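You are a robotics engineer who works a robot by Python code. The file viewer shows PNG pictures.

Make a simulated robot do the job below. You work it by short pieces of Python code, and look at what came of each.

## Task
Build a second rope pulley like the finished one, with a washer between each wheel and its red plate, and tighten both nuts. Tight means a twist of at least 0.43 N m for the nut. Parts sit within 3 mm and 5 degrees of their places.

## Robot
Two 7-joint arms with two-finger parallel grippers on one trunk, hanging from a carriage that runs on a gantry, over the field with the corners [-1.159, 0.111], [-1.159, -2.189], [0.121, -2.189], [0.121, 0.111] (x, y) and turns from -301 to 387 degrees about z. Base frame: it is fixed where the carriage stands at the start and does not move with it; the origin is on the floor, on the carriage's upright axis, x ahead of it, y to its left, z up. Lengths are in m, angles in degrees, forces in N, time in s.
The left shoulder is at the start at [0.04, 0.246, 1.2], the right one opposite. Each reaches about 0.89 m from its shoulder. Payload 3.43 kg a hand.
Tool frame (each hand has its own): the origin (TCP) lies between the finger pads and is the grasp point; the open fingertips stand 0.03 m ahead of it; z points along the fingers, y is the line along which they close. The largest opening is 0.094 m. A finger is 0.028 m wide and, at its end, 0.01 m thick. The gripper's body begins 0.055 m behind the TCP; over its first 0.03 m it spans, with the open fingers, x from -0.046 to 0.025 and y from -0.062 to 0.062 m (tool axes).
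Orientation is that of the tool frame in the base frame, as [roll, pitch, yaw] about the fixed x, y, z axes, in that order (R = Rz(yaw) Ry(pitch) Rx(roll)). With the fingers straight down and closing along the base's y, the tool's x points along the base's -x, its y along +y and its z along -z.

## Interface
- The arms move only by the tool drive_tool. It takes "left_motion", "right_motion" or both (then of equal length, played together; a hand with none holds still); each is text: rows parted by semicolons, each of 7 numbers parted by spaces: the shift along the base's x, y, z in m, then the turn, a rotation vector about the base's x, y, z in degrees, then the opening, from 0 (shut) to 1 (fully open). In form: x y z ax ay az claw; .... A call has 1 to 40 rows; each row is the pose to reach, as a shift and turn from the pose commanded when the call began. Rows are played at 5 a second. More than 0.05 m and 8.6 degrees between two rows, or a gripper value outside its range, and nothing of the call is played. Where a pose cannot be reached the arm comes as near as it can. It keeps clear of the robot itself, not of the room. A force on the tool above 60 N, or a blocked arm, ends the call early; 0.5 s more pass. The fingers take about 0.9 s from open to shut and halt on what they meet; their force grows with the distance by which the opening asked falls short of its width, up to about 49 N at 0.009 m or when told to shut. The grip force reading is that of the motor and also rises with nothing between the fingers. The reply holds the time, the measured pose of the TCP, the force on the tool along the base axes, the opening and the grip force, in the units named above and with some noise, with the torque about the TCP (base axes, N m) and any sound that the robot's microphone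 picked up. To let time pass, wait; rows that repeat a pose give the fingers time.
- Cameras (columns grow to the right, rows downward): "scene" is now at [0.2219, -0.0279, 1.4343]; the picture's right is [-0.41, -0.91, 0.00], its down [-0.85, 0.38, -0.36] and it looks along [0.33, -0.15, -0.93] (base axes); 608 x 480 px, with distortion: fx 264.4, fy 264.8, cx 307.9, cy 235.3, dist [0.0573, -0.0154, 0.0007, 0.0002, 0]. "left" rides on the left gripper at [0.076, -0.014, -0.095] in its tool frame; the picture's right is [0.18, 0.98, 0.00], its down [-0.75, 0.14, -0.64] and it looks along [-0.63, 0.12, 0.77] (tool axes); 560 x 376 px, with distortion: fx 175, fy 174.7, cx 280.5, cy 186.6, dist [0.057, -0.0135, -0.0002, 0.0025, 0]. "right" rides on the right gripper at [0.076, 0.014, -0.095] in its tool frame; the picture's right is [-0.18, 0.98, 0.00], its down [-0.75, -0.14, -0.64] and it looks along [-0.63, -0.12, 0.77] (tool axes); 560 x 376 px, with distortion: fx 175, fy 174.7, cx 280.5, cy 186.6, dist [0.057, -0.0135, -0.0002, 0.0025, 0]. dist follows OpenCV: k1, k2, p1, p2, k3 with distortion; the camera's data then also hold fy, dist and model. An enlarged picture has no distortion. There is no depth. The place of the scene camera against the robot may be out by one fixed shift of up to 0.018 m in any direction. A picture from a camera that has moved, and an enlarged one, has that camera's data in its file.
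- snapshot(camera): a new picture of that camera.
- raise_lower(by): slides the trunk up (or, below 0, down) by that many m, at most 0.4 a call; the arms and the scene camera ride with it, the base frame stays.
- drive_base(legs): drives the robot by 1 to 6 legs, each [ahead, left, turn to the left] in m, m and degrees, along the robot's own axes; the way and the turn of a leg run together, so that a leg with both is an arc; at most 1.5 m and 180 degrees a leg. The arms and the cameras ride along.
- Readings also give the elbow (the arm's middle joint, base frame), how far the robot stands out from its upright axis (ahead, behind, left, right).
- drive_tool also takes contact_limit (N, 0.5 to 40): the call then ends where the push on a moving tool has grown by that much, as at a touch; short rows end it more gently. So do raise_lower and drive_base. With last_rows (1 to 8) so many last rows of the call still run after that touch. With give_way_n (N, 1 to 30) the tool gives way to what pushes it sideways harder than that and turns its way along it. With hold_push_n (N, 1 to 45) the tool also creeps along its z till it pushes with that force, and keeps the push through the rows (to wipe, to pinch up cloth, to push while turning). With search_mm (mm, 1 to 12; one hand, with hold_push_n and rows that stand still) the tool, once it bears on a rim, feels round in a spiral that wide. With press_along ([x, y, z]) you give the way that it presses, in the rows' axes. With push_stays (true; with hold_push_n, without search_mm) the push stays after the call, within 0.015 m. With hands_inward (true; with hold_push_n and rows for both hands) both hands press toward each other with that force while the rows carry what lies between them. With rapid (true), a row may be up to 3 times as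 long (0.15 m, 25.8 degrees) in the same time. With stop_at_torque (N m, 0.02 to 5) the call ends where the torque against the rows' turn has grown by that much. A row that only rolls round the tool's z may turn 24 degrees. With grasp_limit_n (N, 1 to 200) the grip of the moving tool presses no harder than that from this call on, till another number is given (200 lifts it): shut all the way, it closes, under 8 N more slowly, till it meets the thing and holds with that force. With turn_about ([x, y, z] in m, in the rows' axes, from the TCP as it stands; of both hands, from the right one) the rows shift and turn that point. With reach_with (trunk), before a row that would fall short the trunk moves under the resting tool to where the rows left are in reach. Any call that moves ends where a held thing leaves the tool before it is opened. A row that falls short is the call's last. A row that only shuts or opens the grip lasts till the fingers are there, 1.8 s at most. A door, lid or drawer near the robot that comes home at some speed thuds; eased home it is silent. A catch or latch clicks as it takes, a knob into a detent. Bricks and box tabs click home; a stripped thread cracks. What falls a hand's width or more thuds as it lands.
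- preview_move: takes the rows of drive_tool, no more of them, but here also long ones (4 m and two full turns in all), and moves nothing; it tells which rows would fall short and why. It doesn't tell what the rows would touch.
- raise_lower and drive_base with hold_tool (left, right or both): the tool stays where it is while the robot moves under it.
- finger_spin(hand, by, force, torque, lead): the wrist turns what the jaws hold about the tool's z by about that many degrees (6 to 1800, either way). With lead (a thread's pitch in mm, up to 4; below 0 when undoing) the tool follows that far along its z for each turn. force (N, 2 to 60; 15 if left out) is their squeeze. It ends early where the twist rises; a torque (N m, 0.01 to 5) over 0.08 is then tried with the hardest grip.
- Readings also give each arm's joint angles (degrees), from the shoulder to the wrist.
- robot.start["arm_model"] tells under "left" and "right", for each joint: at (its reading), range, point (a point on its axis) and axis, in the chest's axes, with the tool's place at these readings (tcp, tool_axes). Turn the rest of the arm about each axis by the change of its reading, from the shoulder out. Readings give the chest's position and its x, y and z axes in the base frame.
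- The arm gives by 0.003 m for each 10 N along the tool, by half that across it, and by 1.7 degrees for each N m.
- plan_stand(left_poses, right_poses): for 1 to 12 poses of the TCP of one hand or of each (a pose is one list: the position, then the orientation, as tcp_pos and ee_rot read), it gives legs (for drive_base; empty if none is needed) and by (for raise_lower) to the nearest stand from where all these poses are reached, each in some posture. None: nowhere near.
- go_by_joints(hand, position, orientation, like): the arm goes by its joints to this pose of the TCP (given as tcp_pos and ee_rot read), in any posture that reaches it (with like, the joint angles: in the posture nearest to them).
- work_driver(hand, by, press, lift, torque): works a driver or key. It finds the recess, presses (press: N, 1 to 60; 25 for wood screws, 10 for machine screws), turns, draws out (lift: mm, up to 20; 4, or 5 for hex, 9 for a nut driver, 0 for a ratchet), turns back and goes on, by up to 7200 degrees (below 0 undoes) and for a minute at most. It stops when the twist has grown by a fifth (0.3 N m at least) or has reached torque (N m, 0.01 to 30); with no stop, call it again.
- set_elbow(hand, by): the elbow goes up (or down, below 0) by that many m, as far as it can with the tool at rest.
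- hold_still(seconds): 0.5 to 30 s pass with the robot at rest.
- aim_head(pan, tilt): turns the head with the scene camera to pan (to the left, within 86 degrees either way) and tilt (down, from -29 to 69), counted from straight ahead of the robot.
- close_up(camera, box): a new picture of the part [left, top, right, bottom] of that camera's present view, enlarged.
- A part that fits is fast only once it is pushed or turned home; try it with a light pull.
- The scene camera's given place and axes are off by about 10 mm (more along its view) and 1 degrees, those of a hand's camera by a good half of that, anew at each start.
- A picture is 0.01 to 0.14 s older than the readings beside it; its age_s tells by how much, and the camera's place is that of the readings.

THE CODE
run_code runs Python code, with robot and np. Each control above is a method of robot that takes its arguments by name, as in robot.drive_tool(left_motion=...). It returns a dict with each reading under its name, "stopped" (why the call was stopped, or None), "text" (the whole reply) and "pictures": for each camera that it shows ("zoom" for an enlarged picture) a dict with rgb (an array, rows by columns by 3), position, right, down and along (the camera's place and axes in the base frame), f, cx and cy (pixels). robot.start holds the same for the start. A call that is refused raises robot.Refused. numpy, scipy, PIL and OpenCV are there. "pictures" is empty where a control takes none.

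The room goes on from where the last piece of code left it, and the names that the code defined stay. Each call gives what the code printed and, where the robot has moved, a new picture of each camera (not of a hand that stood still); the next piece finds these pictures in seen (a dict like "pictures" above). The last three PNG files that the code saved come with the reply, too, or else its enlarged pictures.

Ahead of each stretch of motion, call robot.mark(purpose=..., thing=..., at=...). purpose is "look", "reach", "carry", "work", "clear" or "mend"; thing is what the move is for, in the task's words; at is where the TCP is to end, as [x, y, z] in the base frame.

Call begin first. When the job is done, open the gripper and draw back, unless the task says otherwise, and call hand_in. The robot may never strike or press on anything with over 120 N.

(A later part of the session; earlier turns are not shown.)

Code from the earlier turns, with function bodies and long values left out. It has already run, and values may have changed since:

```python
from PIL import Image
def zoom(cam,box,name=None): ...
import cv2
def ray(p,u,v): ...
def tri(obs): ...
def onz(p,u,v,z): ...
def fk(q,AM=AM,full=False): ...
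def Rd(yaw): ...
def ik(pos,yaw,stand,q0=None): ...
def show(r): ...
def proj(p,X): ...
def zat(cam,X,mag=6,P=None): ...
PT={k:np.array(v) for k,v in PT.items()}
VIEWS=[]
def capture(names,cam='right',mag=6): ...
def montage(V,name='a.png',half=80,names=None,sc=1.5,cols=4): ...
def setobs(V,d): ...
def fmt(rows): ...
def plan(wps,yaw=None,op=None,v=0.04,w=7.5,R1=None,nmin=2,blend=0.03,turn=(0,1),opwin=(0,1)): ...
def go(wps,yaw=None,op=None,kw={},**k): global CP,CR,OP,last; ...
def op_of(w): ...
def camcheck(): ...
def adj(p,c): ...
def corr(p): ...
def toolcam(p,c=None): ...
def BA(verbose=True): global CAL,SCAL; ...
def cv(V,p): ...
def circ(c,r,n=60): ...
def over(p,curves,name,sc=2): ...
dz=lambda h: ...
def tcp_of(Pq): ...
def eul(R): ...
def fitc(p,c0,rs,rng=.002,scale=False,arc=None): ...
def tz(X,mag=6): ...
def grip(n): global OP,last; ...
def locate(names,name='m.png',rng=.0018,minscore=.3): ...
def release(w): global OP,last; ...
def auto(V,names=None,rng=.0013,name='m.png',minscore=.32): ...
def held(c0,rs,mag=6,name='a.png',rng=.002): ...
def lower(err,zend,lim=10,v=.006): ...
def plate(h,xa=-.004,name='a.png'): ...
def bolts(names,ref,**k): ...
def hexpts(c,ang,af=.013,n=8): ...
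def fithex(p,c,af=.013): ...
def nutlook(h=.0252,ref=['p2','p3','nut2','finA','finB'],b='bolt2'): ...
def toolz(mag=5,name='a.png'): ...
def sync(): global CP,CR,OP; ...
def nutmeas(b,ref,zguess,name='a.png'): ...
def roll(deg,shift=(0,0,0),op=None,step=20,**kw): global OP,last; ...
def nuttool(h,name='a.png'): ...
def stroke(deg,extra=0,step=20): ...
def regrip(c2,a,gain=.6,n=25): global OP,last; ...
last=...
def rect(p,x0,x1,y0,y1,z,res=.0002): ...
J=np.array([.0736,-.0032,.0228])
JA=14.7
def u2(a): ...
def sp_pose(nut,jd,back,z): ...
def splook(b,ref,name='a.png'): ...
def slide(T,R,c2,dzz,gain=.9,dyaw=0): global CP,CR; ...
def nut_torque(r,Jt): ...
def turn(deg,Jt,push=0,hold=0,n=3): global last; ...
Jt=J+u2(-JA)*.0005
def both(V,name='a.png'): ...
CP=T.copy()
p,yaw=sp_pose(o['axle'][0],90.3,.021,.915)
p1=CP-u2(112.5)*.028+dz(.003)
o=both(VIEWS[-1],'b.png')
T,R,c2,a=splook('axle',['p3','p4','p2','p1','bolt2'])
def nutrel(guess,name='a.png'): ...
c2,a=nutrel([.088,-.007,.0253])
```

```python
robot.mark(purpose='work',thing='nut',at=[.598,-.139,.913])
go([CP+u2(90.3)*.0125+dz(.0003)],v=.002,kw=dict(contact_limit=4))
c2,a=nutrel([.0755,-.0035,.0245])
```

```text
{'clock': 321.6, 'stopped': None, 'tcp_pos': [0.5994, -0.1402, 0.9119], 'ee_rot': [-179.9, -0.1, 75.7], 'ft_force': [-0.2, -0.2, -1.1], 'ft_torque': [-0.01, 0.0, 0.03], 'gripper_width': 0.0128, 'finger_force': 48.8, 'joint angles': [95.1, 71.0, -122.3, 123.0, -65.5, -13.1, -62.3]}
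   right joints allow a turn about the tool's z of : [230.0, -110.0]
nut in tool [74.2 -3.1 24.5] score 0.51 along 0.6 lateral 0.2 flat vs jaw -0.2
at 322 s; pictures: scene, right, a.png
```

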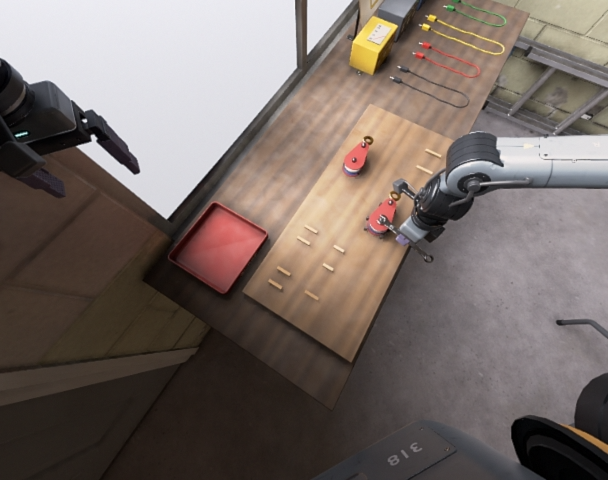

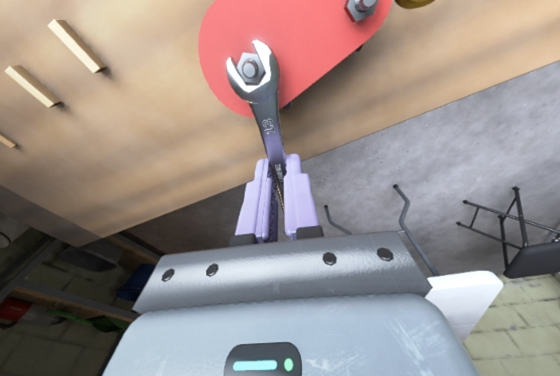

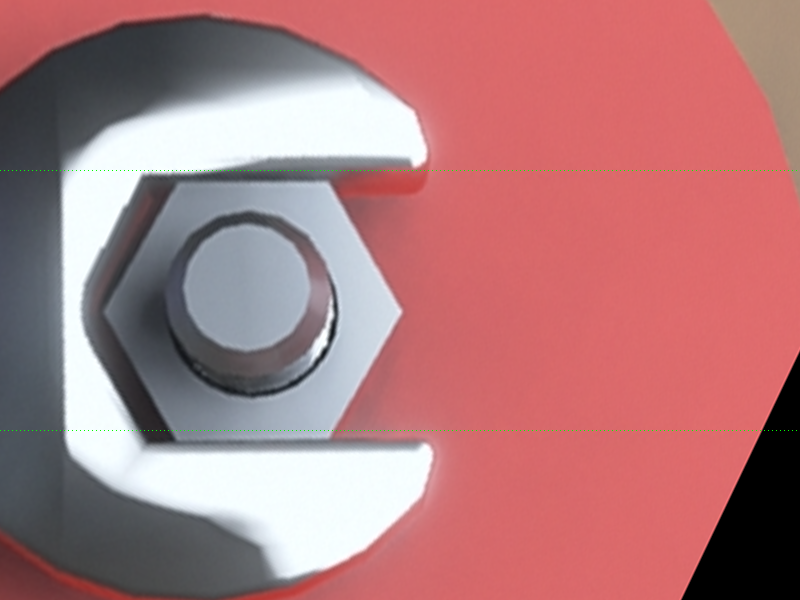

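```python
tot=3;t=turn(-3,Jt)
for k in range(9):
    if t>.65 or np.linalg.norm(last['right_ft_force'])>10 or last['right_gripper_width']>.0135: break
    t=turn(-1.25,Jt,n=2);tot+=1.25
print(tot)
c2,a=nutrel([.0745,-.0035,.0245])
```

```text
72.4 T -0.07 F [-0.2, 0.8, -1.2] None tq [-0.04, -0.03, -0.04] 0.0128 None {}
71.3 T 0.051 F [0.2, -1.3, -0.8] None tq [0.07, -0.02, 0.01] 0.0128 None {}
70.1 T 0.002 F [-1.1, 0.0, 0.4] None tq [0.05, 0.0, 0.08] 0.0128 None {}
69.0 T 0.467 F [1.3, 0.2, -0.7] None tq [-0.09, 0.0, 0.38] 0.0128 None {}
67.9 T 0.48 F [1.9, 0.1, -0.5] None tq [0.01, 0.05, 0.35] 0.0128 None {}
66.7 T 0.55 F [3.3, 1.1, -1.3] None tq [-0.05, 0.07, 0.35] 0.0128 None {}
65.5 T 0.601 F [3.6, 1.7, -1.4] None tq [-0.05, 0.08, 0.4] 0.0128 None {}
64.4 T 0.668 F [4.1, 0.4, -0.3] None tq [-0.03, 0.04, 0.4] 0.0128 None {}
11.75
nut in tool [74.2 -3.5 24.5] score 0.53 along 0.7 lateral -0.1 flat vs jaw -3.2
at 328 s; pictures: scene, right, a.png
```

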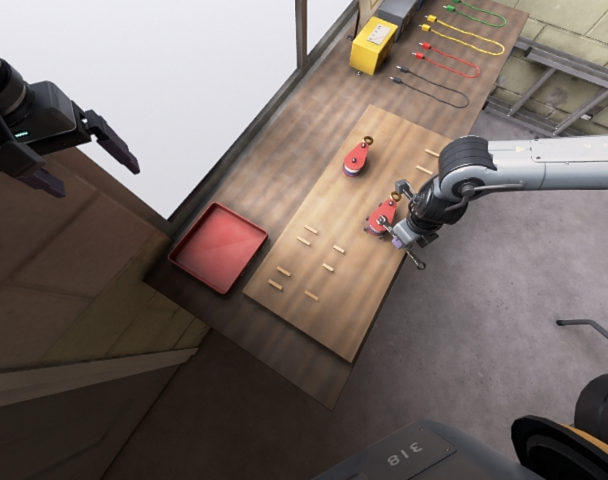

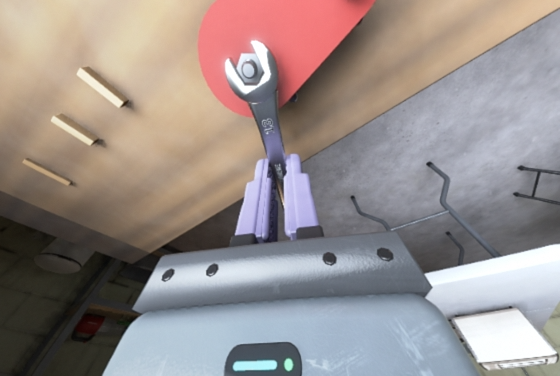

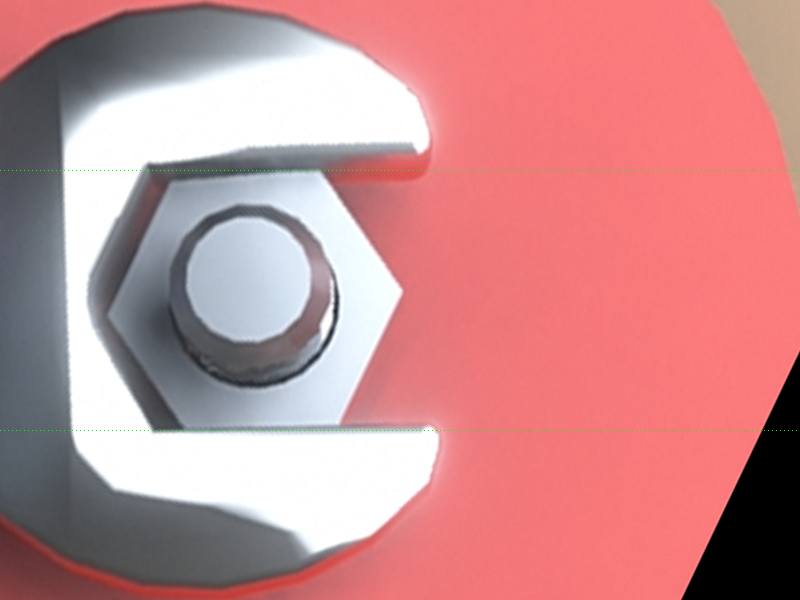

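```python
t=turn(4.5,Jt,push=-.0005)
c2,a=nutrel([.0745,-.0035,.0245])
V=capture([]);VIEWS.pop()
zA=cv(V,zoom('right',[318,0,411,62]));Image.fromarray(zA['rgb']).resize((1120,752),Image.BICUBIC).save('b.png')
```

```text
67.9 T 0.01 F [1.0, 0.0, 0.5] None tq [0.03, -0.03, -0.06] 0.0128 None {}
nut in tool [74.8 -3.1 24.5] score 0.56 along 1.1 lateral 0.38 flat vs jaw -1.4
view 44 []
at 328 s; pictures: scene, right, a.png, b.png
```

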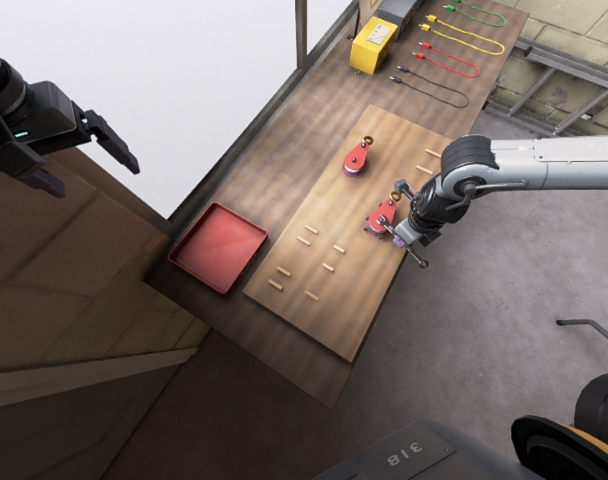

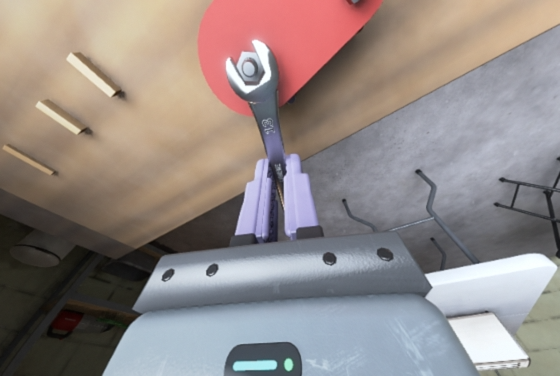

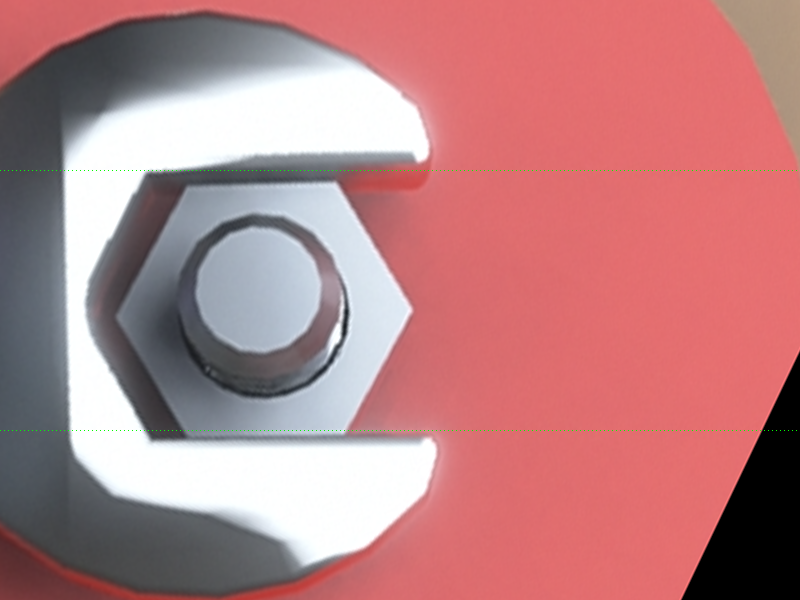

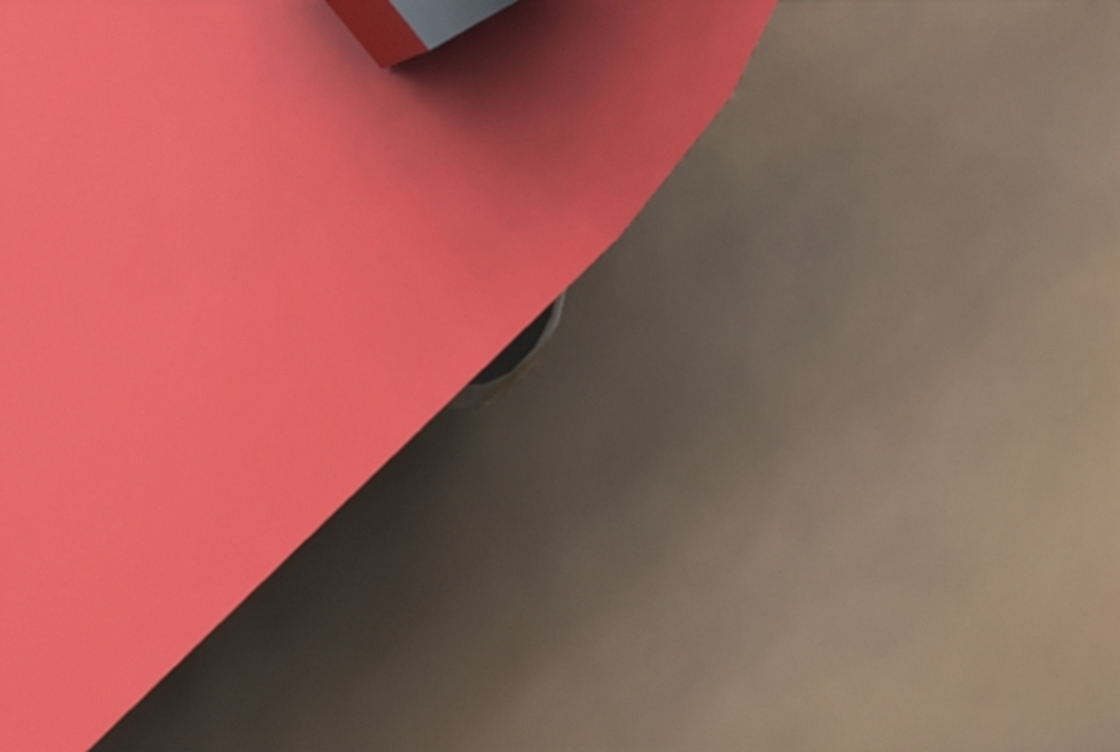

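```python
sync();OP=0
p,yaw=sp_pose([.6769,-.068,0],111.6,.021,.915);print(p,yaw)
robot.mark(purpose='carry',thing='spanner',at=[float(x) for x in sp_pose([.6769,-.068,0],111.6,0,.912)[0]])
p1=CP-u2(83.3)*.027+dz(.003)
go([p1,p-u2(111.6)*.006,p],yaw=yaw,v=.009,turn=(.25,.9),blend=.007,kw=dict(contact_limit=8))
T,R,c2,a=splook('bolt2',['p3','axle'])
o=both(VIEWS[-1],'b.png')
```

```text
[ 0.6966 -0.1602  0.915 ] 96.89999999999999
{'clock': 334.7, 'stopped': None, 'tcp_pos': [0.6982, -0.1615, 0.9132], 'ee_rot': [180.0, -0.2, 97.1], 'ft_force': [0.5, 0.4, -0.7], 'ft_torque': [0.01, 0.01, -0.02], 'gripper_width': 0.0128, 'finger_force': 49.2, 'joint angles': [97.5, 76.4, -122.6, 108.5, -65.1, -6.0, -102.0]}
   right joints allow a turn about the tool's z of : [270.0, -70.0]
view 44 ['p3']
p3 [-0.6 -0.6] [3.45] 0.43  | 
res {'p3': 0.2} TCP [ 0.6991 -0.1607  0.914 ] [-179.98   -0.27   97.  ] CP [ 0.6966 -0.1602  0.915 ]
nut in tool [ 94.4 -11.8  26.5] score 0.66 along 22.3 lateral(tool +y) -3.1 flat vs jaw (tool deg) 0.7 world hex 21.0
bolt2 [ 0.6759 -0.0683  0.8879] 21.1 0.72
axle [ 0.6156 -0.0664  0.8887] 54.0 0.58
pulley -1.85 rel 23.0 55.9
at 335 s; pictures: scene, right, m.png, a.png, b.png
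```

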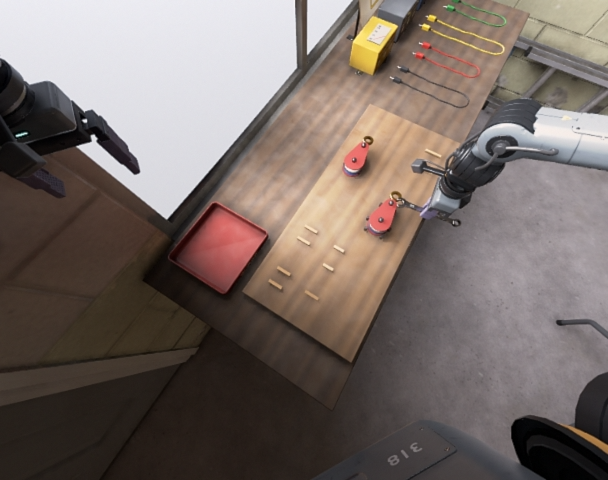

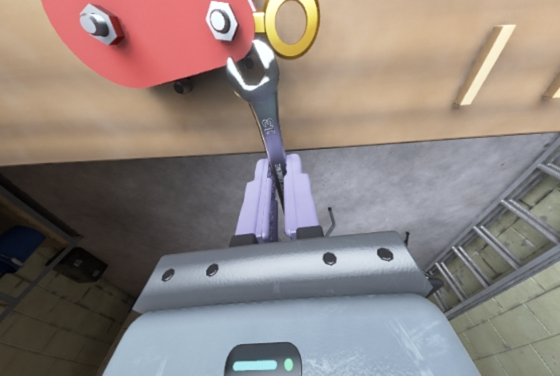

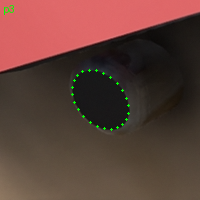

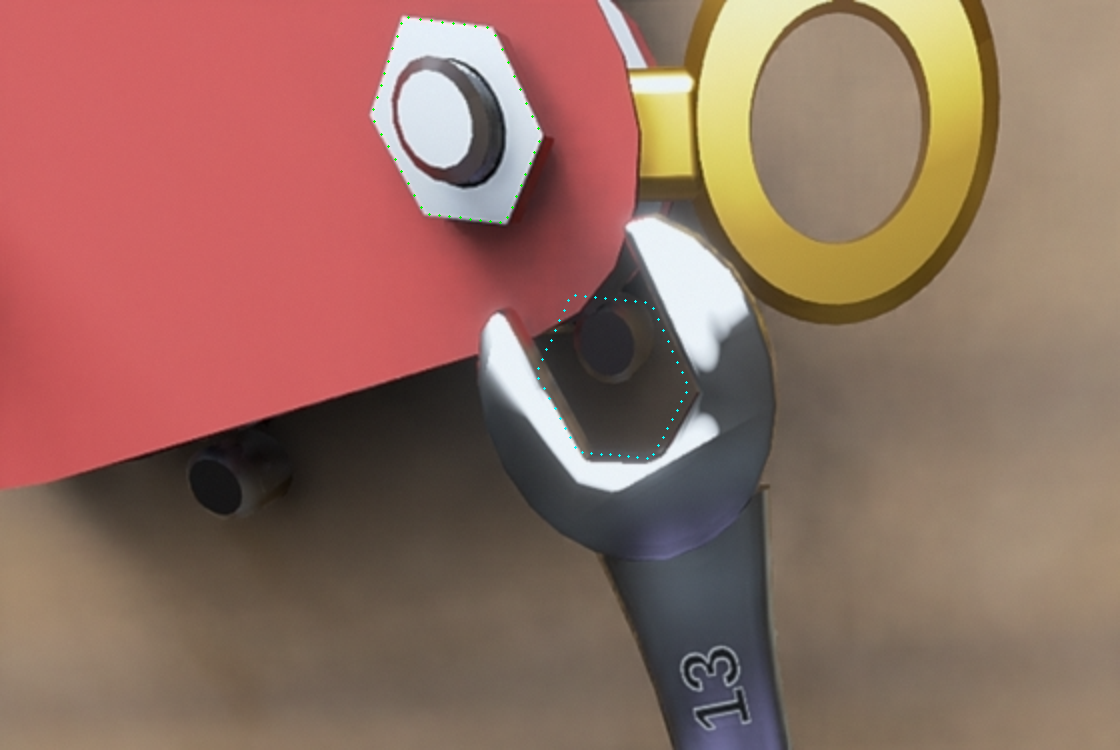

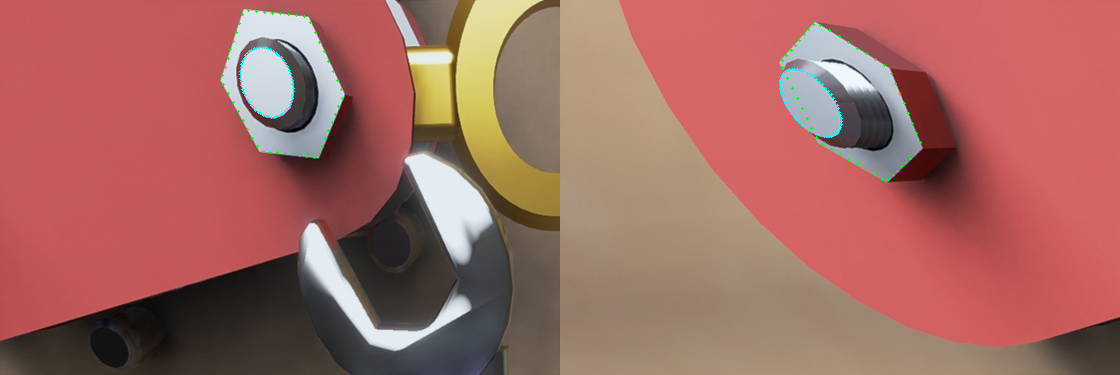

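```python
PT['axle']=np.array([*o['axle'][0][:2],.8952]);PT['bolt2']=np.array([*o['bolt2'][0][:2],.8952])
robot.mark(purpose='work',thing='nut',at=[float(x) for x in sp_pose(o['bolt2'][0],108,0,.912)[0]])
CP=T.copy();CR=Rd(97.0)
p,yaw=sp_pose(o['bolt2'][0],111.2,.0155,.9122)
go([p],yaw=yaw,v=.003,kw=dict(contact_limit=4))
c2,a=nutrel([.0885,-.007,.0245],'b.png')
d=c2-J;e=u2(-JA);lat=np.array([-e[1],e[0],0])
l=d@lat-.0002
p1=CP+CR@(lat*l*.8+e*.0015);p2=p1+CR@(e*(d@e-.0015))
go([p1,p2],v=.002,blend=.001,kw=dict(contact_limit=4))
c2,a=nutrel([.0755,-.0035,.0245])
```

```text
{'clock': 335.9, 'stopped': None, 'tcp_pos': [0.6928, -0.1563, 0.9127], 'ee_rot': [180.0, -0.3, 97.0], 'ft_force': [0.1, 0.5, -0.6], 'ft_torque': [0.02, 0.02, 0.02], 'gripper_width': 0.0128, 'finger_force': 49.7, 'joint angles': [97.1, 75.6, -122.4, 109.1, -64.9, -6.4, -100.6]}
   right joints allow a turn about the tool's z of : [270.0, -70.0]
nut in tool [88.7 -6.3 24.5] score 0.66 along 15.4 lateral 0.79 flat vs jaw 0.3
{'clock': 338.3, 'stopped': None, 'tcp_pos': [0.6875, -0.1427, 0.913], 'ee_rot': [180.0, -0.2, 97.0], 'ft_force': [0.2, -0.1, -0.7], 'ft_torque': [-0.03, -0.02, -0.04], 'gripper_width': 0.0128, 'finger_force': 48.8, 'joint angles': [96.3, 73.1, -121.8, 108.8, -64.8, -6.3, -98.3]}
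   right joints allow a turn about the tool's z of : [270.0, -70.0]
nut in tool [74.  -2.9 24.5] score 0.48 along 0.3 lateral 0.39 flat vs jaw -0.2
at 338 s; pictures: scene, right, b.png, a.png
```

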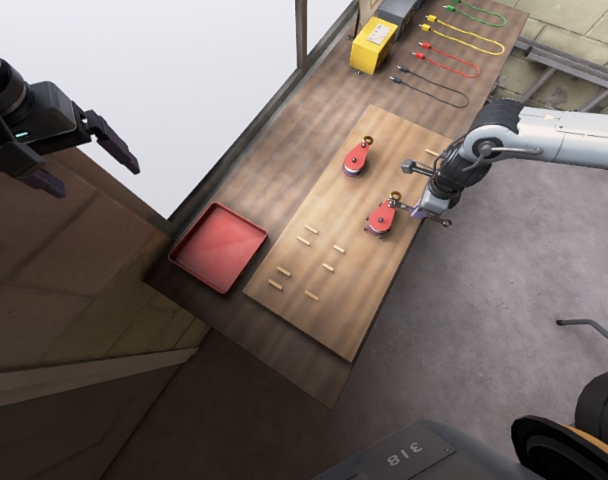

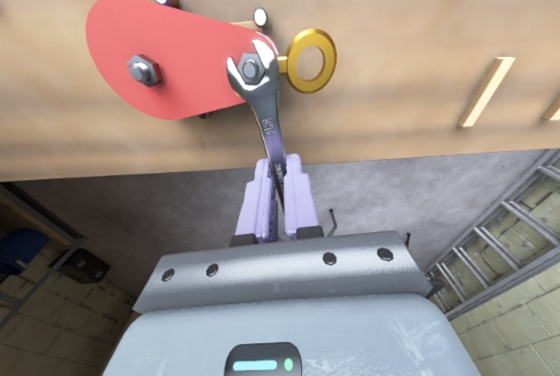

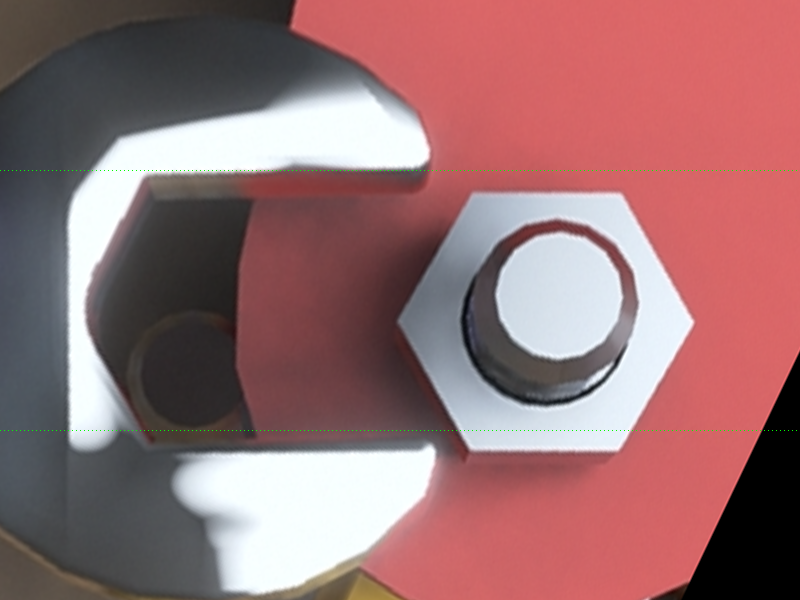

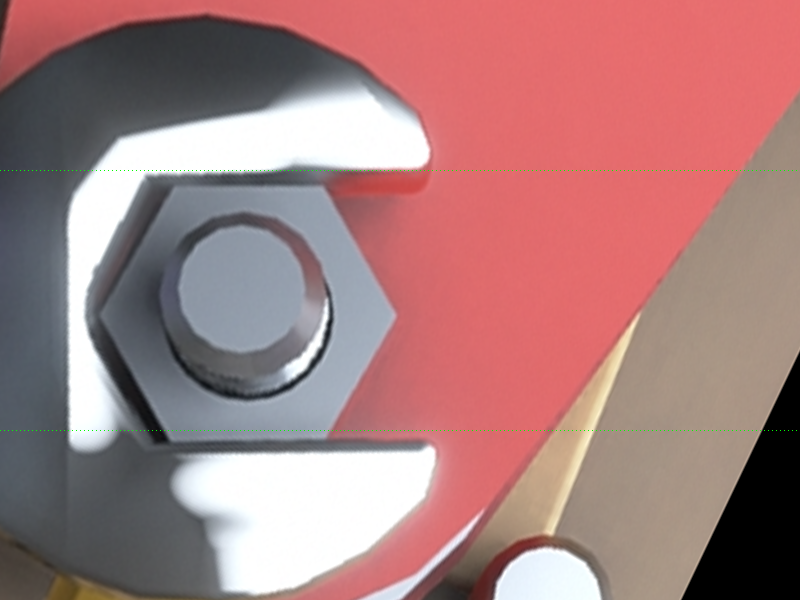

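```python
tot=3;t=turn(-3,Jt)
for k in range(10):
    if t>.68 or np.linalg.norm(last['right_ft_force'])>10 or last['right_gripper_width']>.0135: break
    t=turn(-1.0,Jt,n=2);tot+=1.0
print(tot)
c2,a=nutrel([.0745,-.0035,.0245])
```

```text
93.4 T 0.051 F [2.0, -0.8, -0.4] None tq [-0.01, -0.03, -0.09] 0.0128 None {}
92.8 T -0.022 F [1.2, -1.5, -1.8] None tq [-0.07, -0.07, -0.1] 0.0128 None {}
92.4 T 0.356 F [1.8, -2.6, -0.3] None tq [-0.03, 0.05, 0.24] 0.0128 None {}
91.5 T 0.772 F [5.0, -1.5, -0.1] None tq [-0.12, -0.06, 0.41] 0.0128 None {}
6.0
nut in tool [74.  -3.4 24.5] score 0.45 along 0.5 lateral -0.12 flat vs jaw -5.1
at 341 s; pictures: scene, right, a.png
```

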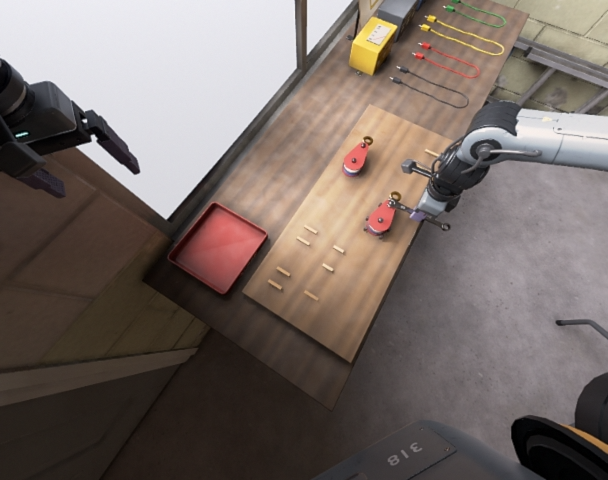

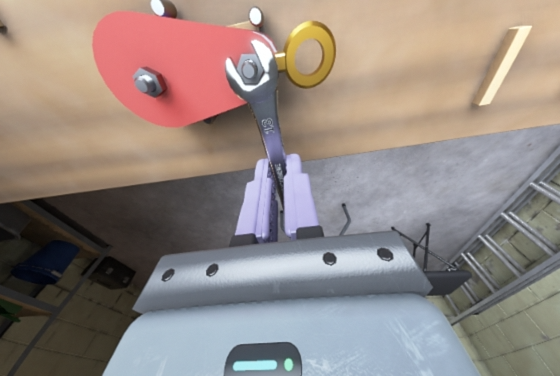

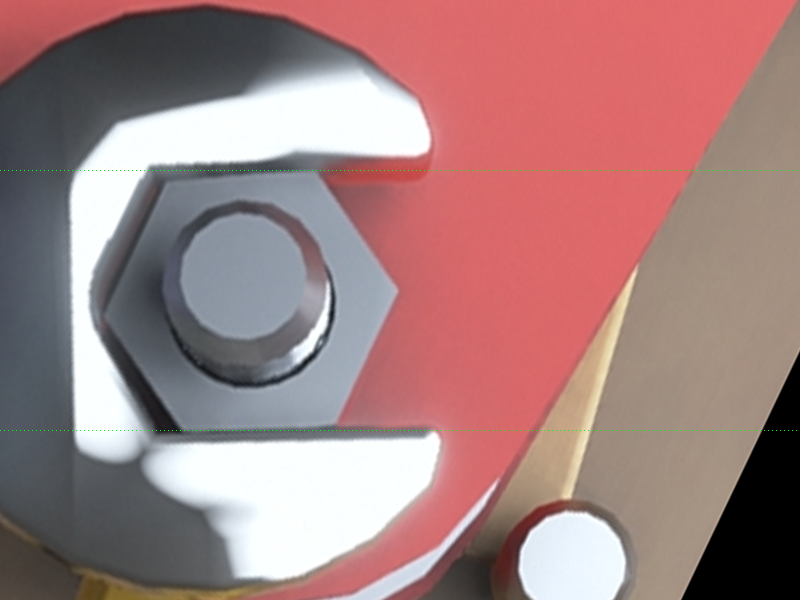

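```python
t=turn(5.7,Jt,push=-.0005)
c2,a=nutrel([.0745,-.0035,.0245])
assert abs(t)<.15 and abs((a-(90-JA)+30)%60-30)<2.6
sync();OP=0
robot.mark(purpose='carry',thing='spanner',at=[.893,-.1075,.872])
p1=CP-u2(111.5)*.028+dz(.003)
go([p1,[.755,-.15,.92]],yaw=70,v=.009,turn=(.3,1),blend=.008,kw=dict(contact_limit=8))
T,R,V=locate(['p3','p4','axle','bolt2'])
zB=cv(V,zat('right',PT['bolt2']-dz(.008),6,cv(V,V['P'])));zA=cv(V,zat('right',PT['axle']-dz(.008),6,cv(V,V['P'])))
zW=cv(V,zat('right',PT['bolt2']+[-.01,0,-.025],2.4,cv(V,V['P'])))
for n,z in(('a',zB),('b',zA),('c',zW)): Image.fromarray(z['rgb']).resize((1120,752),Image.BICUBIC).save(n+'.png')
```

```text
96.4 T -0.022 F [0.2, 0.3, -0.7] None tq [0.02, -0.01, -0.04] 0.0128 None {}
nut in tool [74.2 -2.7 24.5] score 0.48 along 0.4 lateral 0.67 flat vs jaw -0.9
{'clock': 346.2, 'stopped': None, 'tcp_pos': [0.754, -0.1497, 0.919], 'ee_rot': [-179.9, -0.1, 70.2], 'ft_force': [-0.8, 0.8, -0.2], 'ft_torque': [-0.01, 0.0, 0.01], 'gripper_width': 0.0128, 'finger_force': 49.0, 'joint angles': [96.6, 72.7, -120.3, 96.5, -65.7, -0.6, -82.4]}
   right joints allow a turn about the tool's z of : [250.0, -90.0]
view 45 ['p3', 'p4', 'axle', 'bolt2']
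p3 [ 0.7 -0.1] [3.56] 0.23 DROP | p4 [ 0.6 -0.4] [3.47] 0.43  | axle [ 0.5 -0.6] [2.94] 0.42  | bolt2 [-0.  -0.2] [2.98] 0.46  | 
res {'p4': 1.2, 'axle': 1.6, 'bolt2': 2.0} TCP [ 0.7548 -0.1492  0.9193] [-179.91   -0.2    70.08] CP [ 0.755 -0.15   0.92 ]
at 346 s; pictures: scene, right, a.png, b.png, c.png
```

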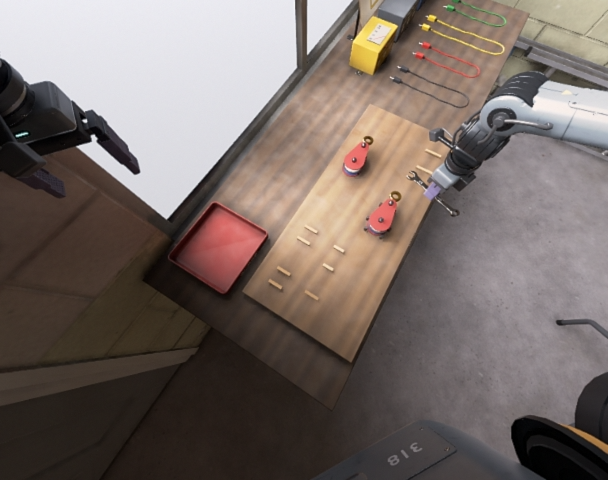

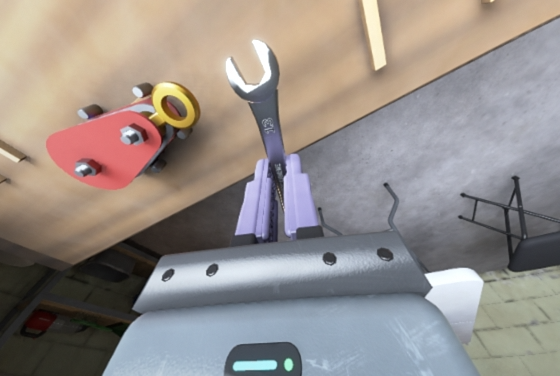

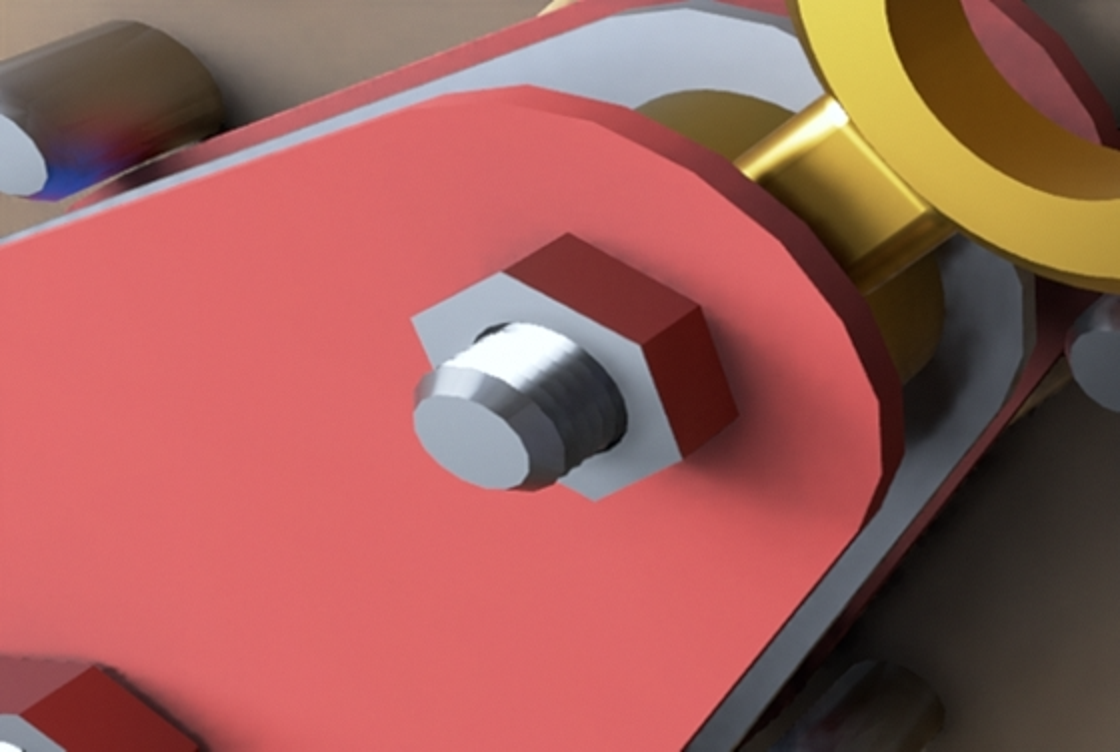

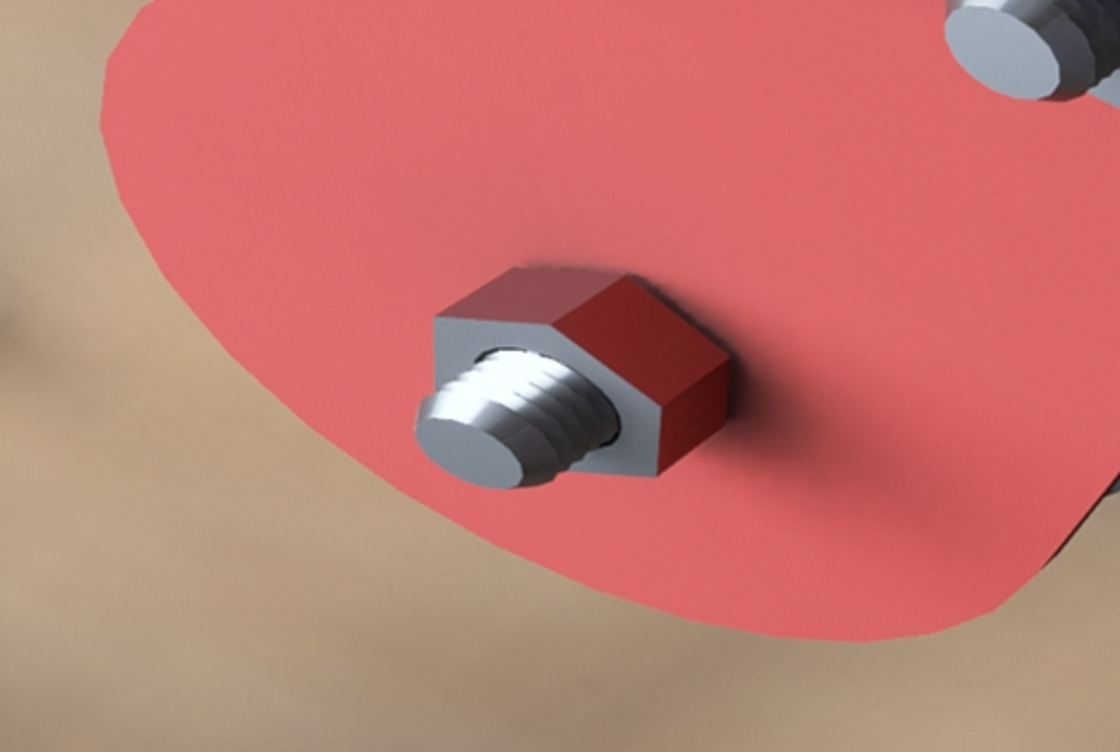

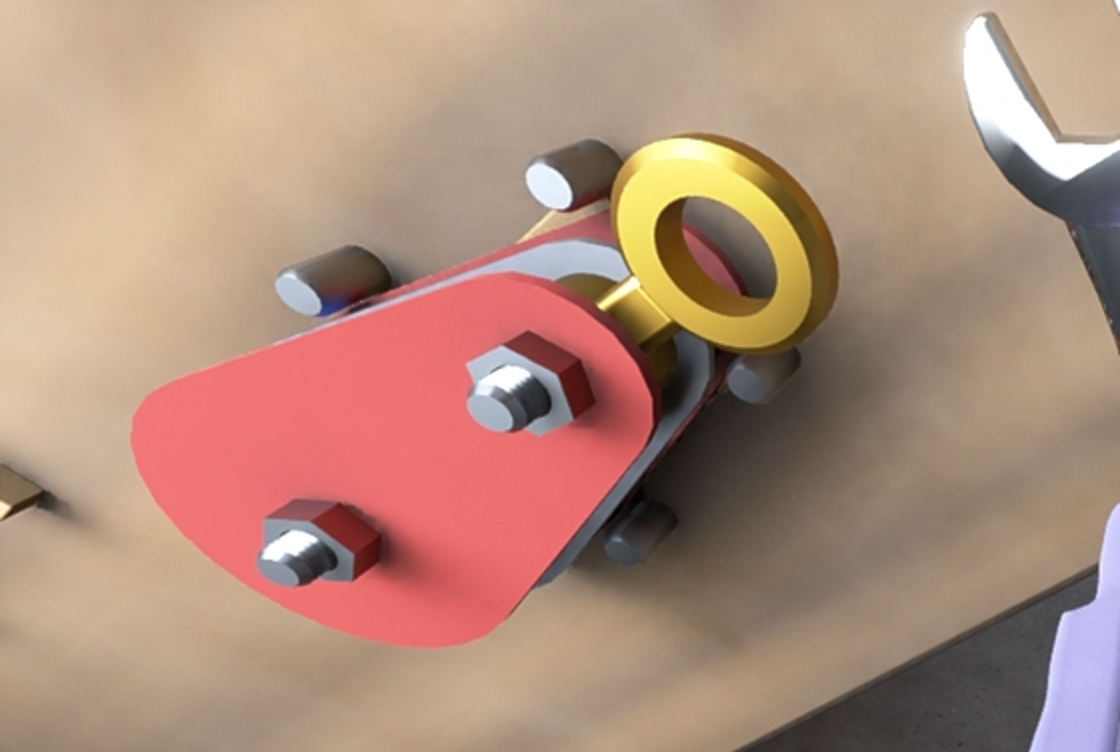

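```python
def vert(z,top,bot,ztop):
    X=onz(z,top[0]/2-.25,top[1]/2-.25,ztop);o,d=ray(z,bot[0]/2-.25,bot[1]/2-.25);t=((X-o)[:2]@d[:2])/(d[:2]@d[:2]);return round(1000*(X[2]-(o+t*d)[2]),2)
print([vert(zB,a,b,.8879) for a,b in[((500,273),(568,232)),((641,347),(699,305)),((681,458),(739,413))]])
print([vert(zA,a,b,.8887) for a,b in[((436,317),(518,267)),((552,324),(627,274)),((660,406),(729,352)),((657,476),(726,416))]])
for b,z,h in(('bolt2',zB,.0073),('axle',zA,.0065)):
    cb,_,s=fitc(z,PT[b],.003);a_,c2,s2=fithex(z,cb-dz(h));o_=z['position'];d=c2-o_;t=((cb-o_)[:2]@d[:2])/(d[:2]@d[:2]);print(b,cb,'protrusion',cb[2]-(o_+t*d)[2],a_)
    if b=='bolt2': cb2=cb
    else: cba=cb
cr,rr,s=fitc(zW,cb2+[.035,-.001,-.0207],[.0089],rng=.003,scale=True);print(cr,rr,'eye',np.degrees(np.arctan2(*(cr-cb2)[1::-1])),np.linalg.norm((cr-cb2)[:2]),'pulley',np.degrees(np.arctan2(*(cb2-cba)[1::-1])))
```

```text
[np.float64(6.54), np.float64(6.27), np.float64(6.52)]
[np.float64(6.66), np.float64(6.52), np.float64(6.68), np.float64(7.11)]
bolt2 [ 0.6756 -0.0682  0.8952] protrusion 0.007341136923029179 21.619252551140583
axle [ 0.6157 -0.0666  0.8952] protrusion 0.006564645153890991 54.37720143026408
[ 0.7097 -0.0699  0.8745] [0.0089] eye -2.883349358004659 0.034227396349475143 pulley -1.532423394343754
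at 346 s; pictures: none, as the robot has not moved
```

```python
V22=VIEWS[22];za_,zb_=cv(V22,V22['z']['redA']),cv(V22,V22['z']['redB'])
hA=onz(za_,*V22['obs']['redA'],.8475);hB=onz(zb_,*V22['obs']['redB'],.8475);print(hA,hB)
def rect2(p,c,ang,x0,x1,y0,y1,res=.0001):
    xs=np.arange(x0,x1,res);ys=np.arange(y1,y0,-res);X,Y=np.meshgrid(xs,ys)
    uv=proj(p,np.array(c)+X.reshape(-1,1)*u2(ang)+Y.reshape(-1,1)*u2(ang+90)).astype(np.float32)
    return cv2.remap(p['rgb'],uv[:,0].reshape(X.shape),uv[:,1].reshape(X.shape),cv2.INTER_CUBIC)
i1=rect2(za_,hA,0,-.035,.08,-.033,.033);i2=rect2(zb_,hA,0,-.035,.08,-.033,.033);i1[:,700:]=i2[:,700:]
V=VIEWS[-1]
zW2=cv(V,zat('right',[.645,-.067,.881],3.6,cv(V,V['P'])))
i3=rect2(zW2,[cba[0],cba[1],.8814],-1.53,-.035,.08,-.033,.033)
im=np.vstack([i1,i3]).copy()
for u in(50,350,950,1110): im[::4,u]=(0,255,0)
for v in(30,630,690,1290): im[v,::4]=(0,255,0)
Image.fromarray(im).save('a.png')
```

```text
[0.326  0.0879 0.8475] [0.3861 0.0879 0.8475]
at 346 s; pictures: a.png
```

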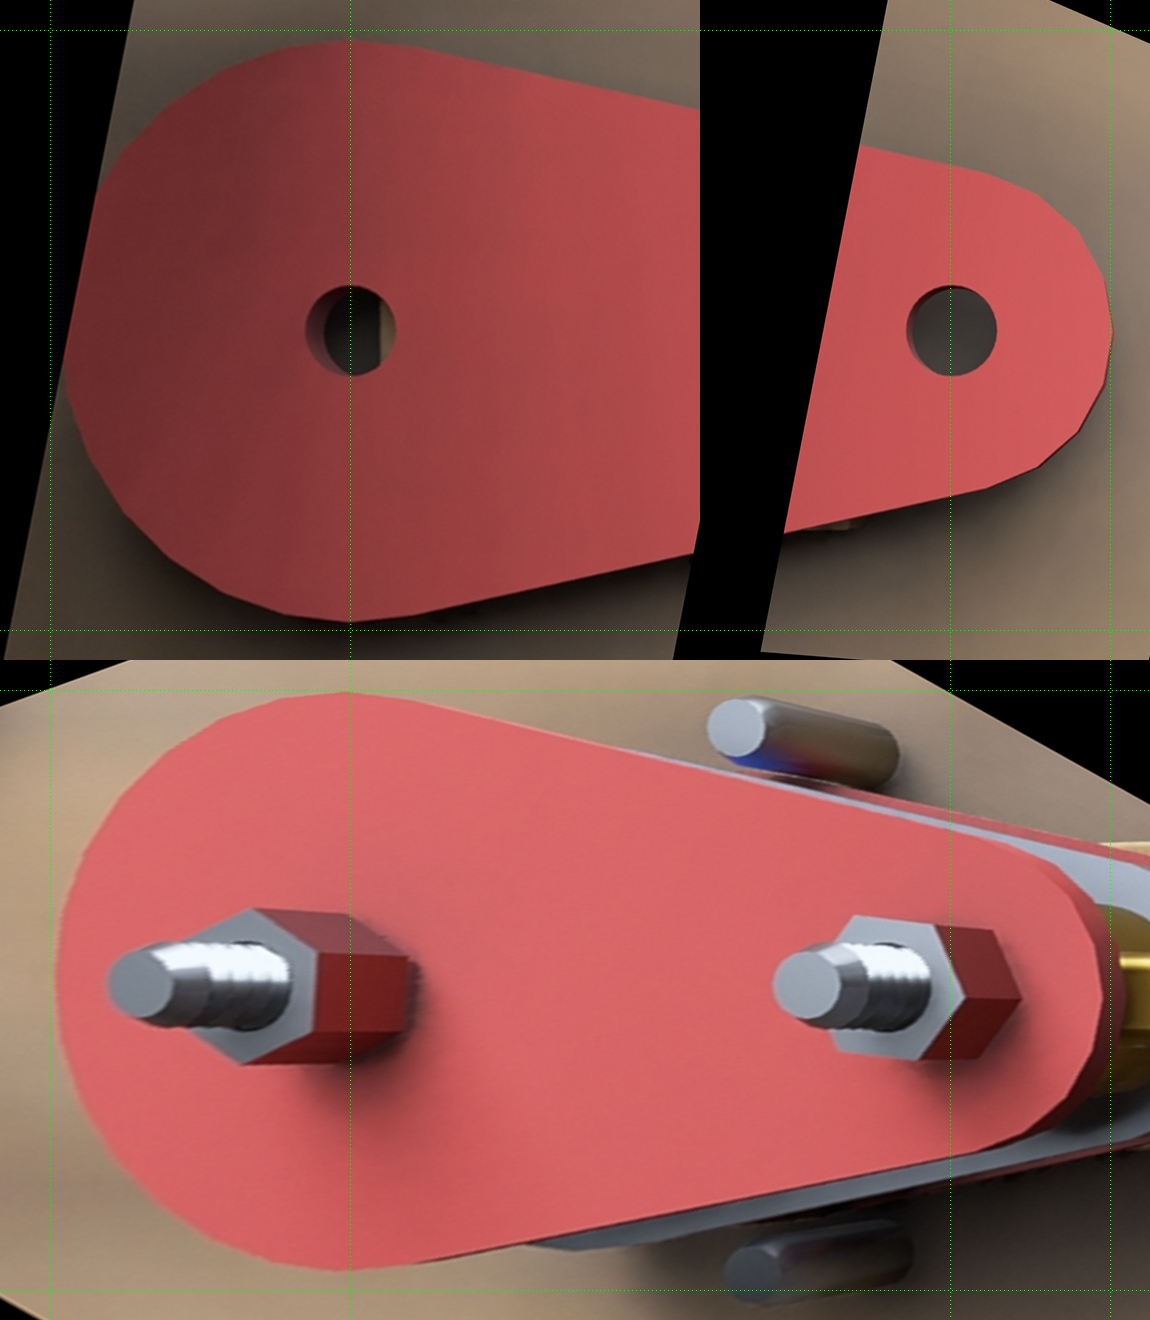

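```python
PT['bolt2']=cb2.copy();PT['axle']=cba.copy()
CP=T.copy();CR=Rd(70.1)
robot.mark(purpose='mend',thing='nut',at=[float(x) for x in sp_pose(cb2,111.6,0,.912)[0]])
p,yaw=sp_pose(cb2,111.6,.018,.9135)
go([p-u2(111.6)*.009+dz(.002),p],yaw=yaw,v=.009,turn=(0,.75),blend=.007,kw=dict(contact_limit=5))
c2,a=nutrel([.091,-.0078,.0255],'b.png')
```

```text
{'clock': 349.4, 'stopped': None, 'tcp_pos': [0.6937, -0.158, 0.9136], 'ee_rot': [179.8, -0.2, 96.8], 'ft_force': [0.3, 0.9, -0.8], 'ft_torque': [-0.01, -0.01, 0.04], 'gripper_width': 0.0128, 'finger_force': 48.9, 'joint angles': [95.9, 76.0, -120.7, 109.0, -65.6, -6.7, -100.8]}
   right joints allow a turn about the tool's z of : [270.0, -70.0]
nut in tool [90.3 -8.6 25.5] score 0.69 along 17.6 lateral -1.0 flat vs jaw -0.1
at 349 s; pictures: scene, right, b.png
```

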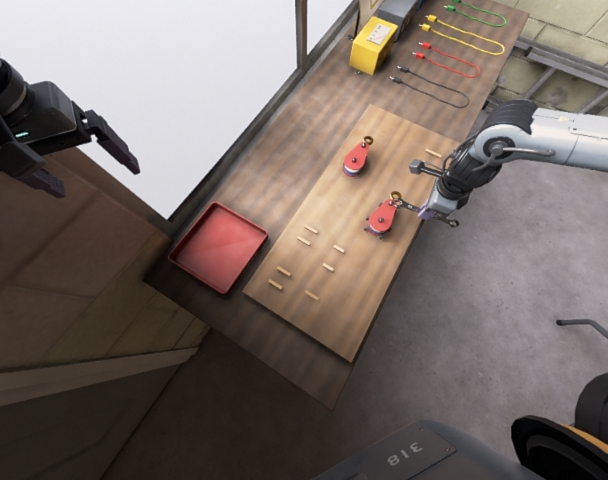

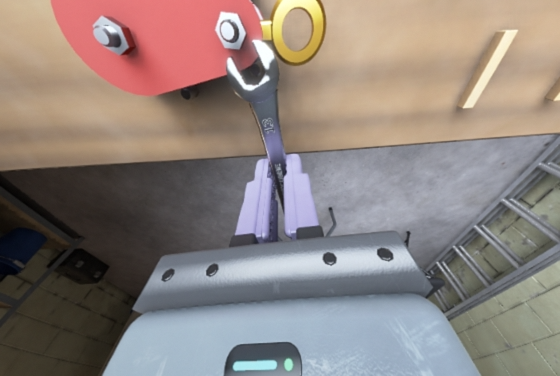

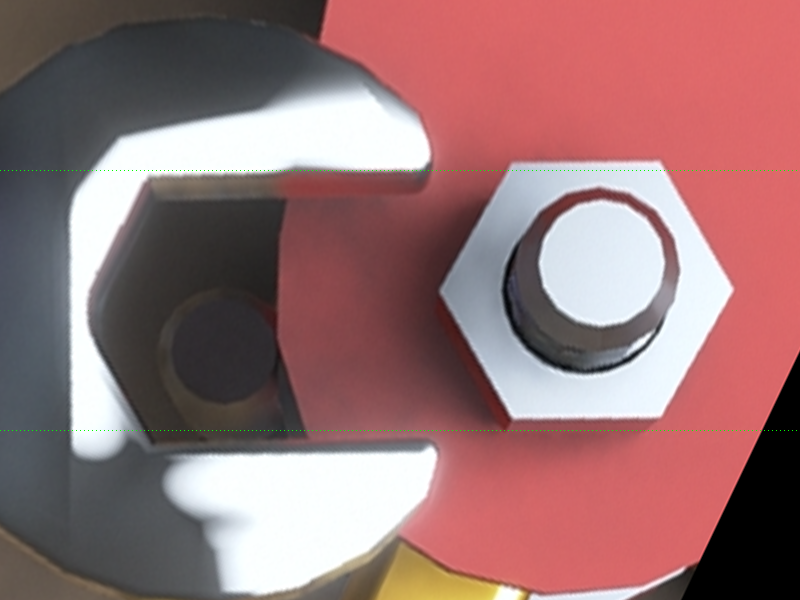

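```python
d=c2-J;e=u2(-JA);lat=np.array([-e[1],e[0],0])
l=d@lat-.0003
p1=CP+CR@(lat*l*.85+e*.002)-dz(.001);p2=p1+CR@(e*(d@e-.002))
r=go([p1,p2],v=.002,blend=.001,kw=dict(contact_limit=4))
c2,a=nutrel([.0755,-.0035,.0245],'b.png')
if not r['stopped'] and (c2-J)@e<.0025:
    tot=4;t=turn(4,Jt)
    for k in range(9):
        if t<-.75 or np.linalg.norm(last['right_ft_force'])>10 or last['right_gripper_width']>.0135: break
        t=turn(1.0,Jt,n=2);tot+=1.0
    print(tot)
    c2,a=nutrel([.0745,-.003,.0245])
```

```text
{'clock': 352.4, 'stopped': None, 'tcp_pos': [0.6877, -0.1442, 0.9131], 'ee_rot': [179.7, -0.3, 96.8], 'ft_force': [0.6, -0.2, -0.4], 'ft_torque': [0.01, 0.0, -0.07], 'gripper_width': 0.0128, 'finger_force': 48.7, 'joint angles': [96.2, 73.1, -121.9, 108.9, -64.6, -6.7, -98.4]}
   right joints allow a turn about the tool's z of : [270.0, -70.0]
nut in tool [75.  -2.8 24.5] score 0.51 along 1.2 lateral 0.78 flat vs jaw -0.2
100.9 T -0.078 F [0.1, -0.3, -0.3] None tq [0.02, 0.03, -0.08] 0.0128 None {}
101.6 T -0.084 F [-0.3, 1.5, 1.1] None tq [0.12, 0.1, -0.09] 0.0128 None {}
102.5 T -0.14 F [-0.2, 2.3, 0.3] None tq [0.14, 0.07, -0.17] 0.0128 None {}
103.0 T -0.292 F [0.0, 2.9, -1.7] None tq [0.12, 0.02, -0.35] 0.0128 None {}
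103.6 T -0.53 F [-1.1, 3.8, -2.5] None tq [0.04, 0.04, -0.53] 0.0128 None {}
104.7 T -0.864 F [-3.2, 1.5, -1.7] None tq [0.19, 0.07, -0.67] 0.0128 None {}
9.0
nut in tool [75.1 -1.7 24.5] score 0.46 along 1.0 lateral 1.84 flat vs jaw 5.1
at 356 s; pictures: scene, right, b.png, a.png
```

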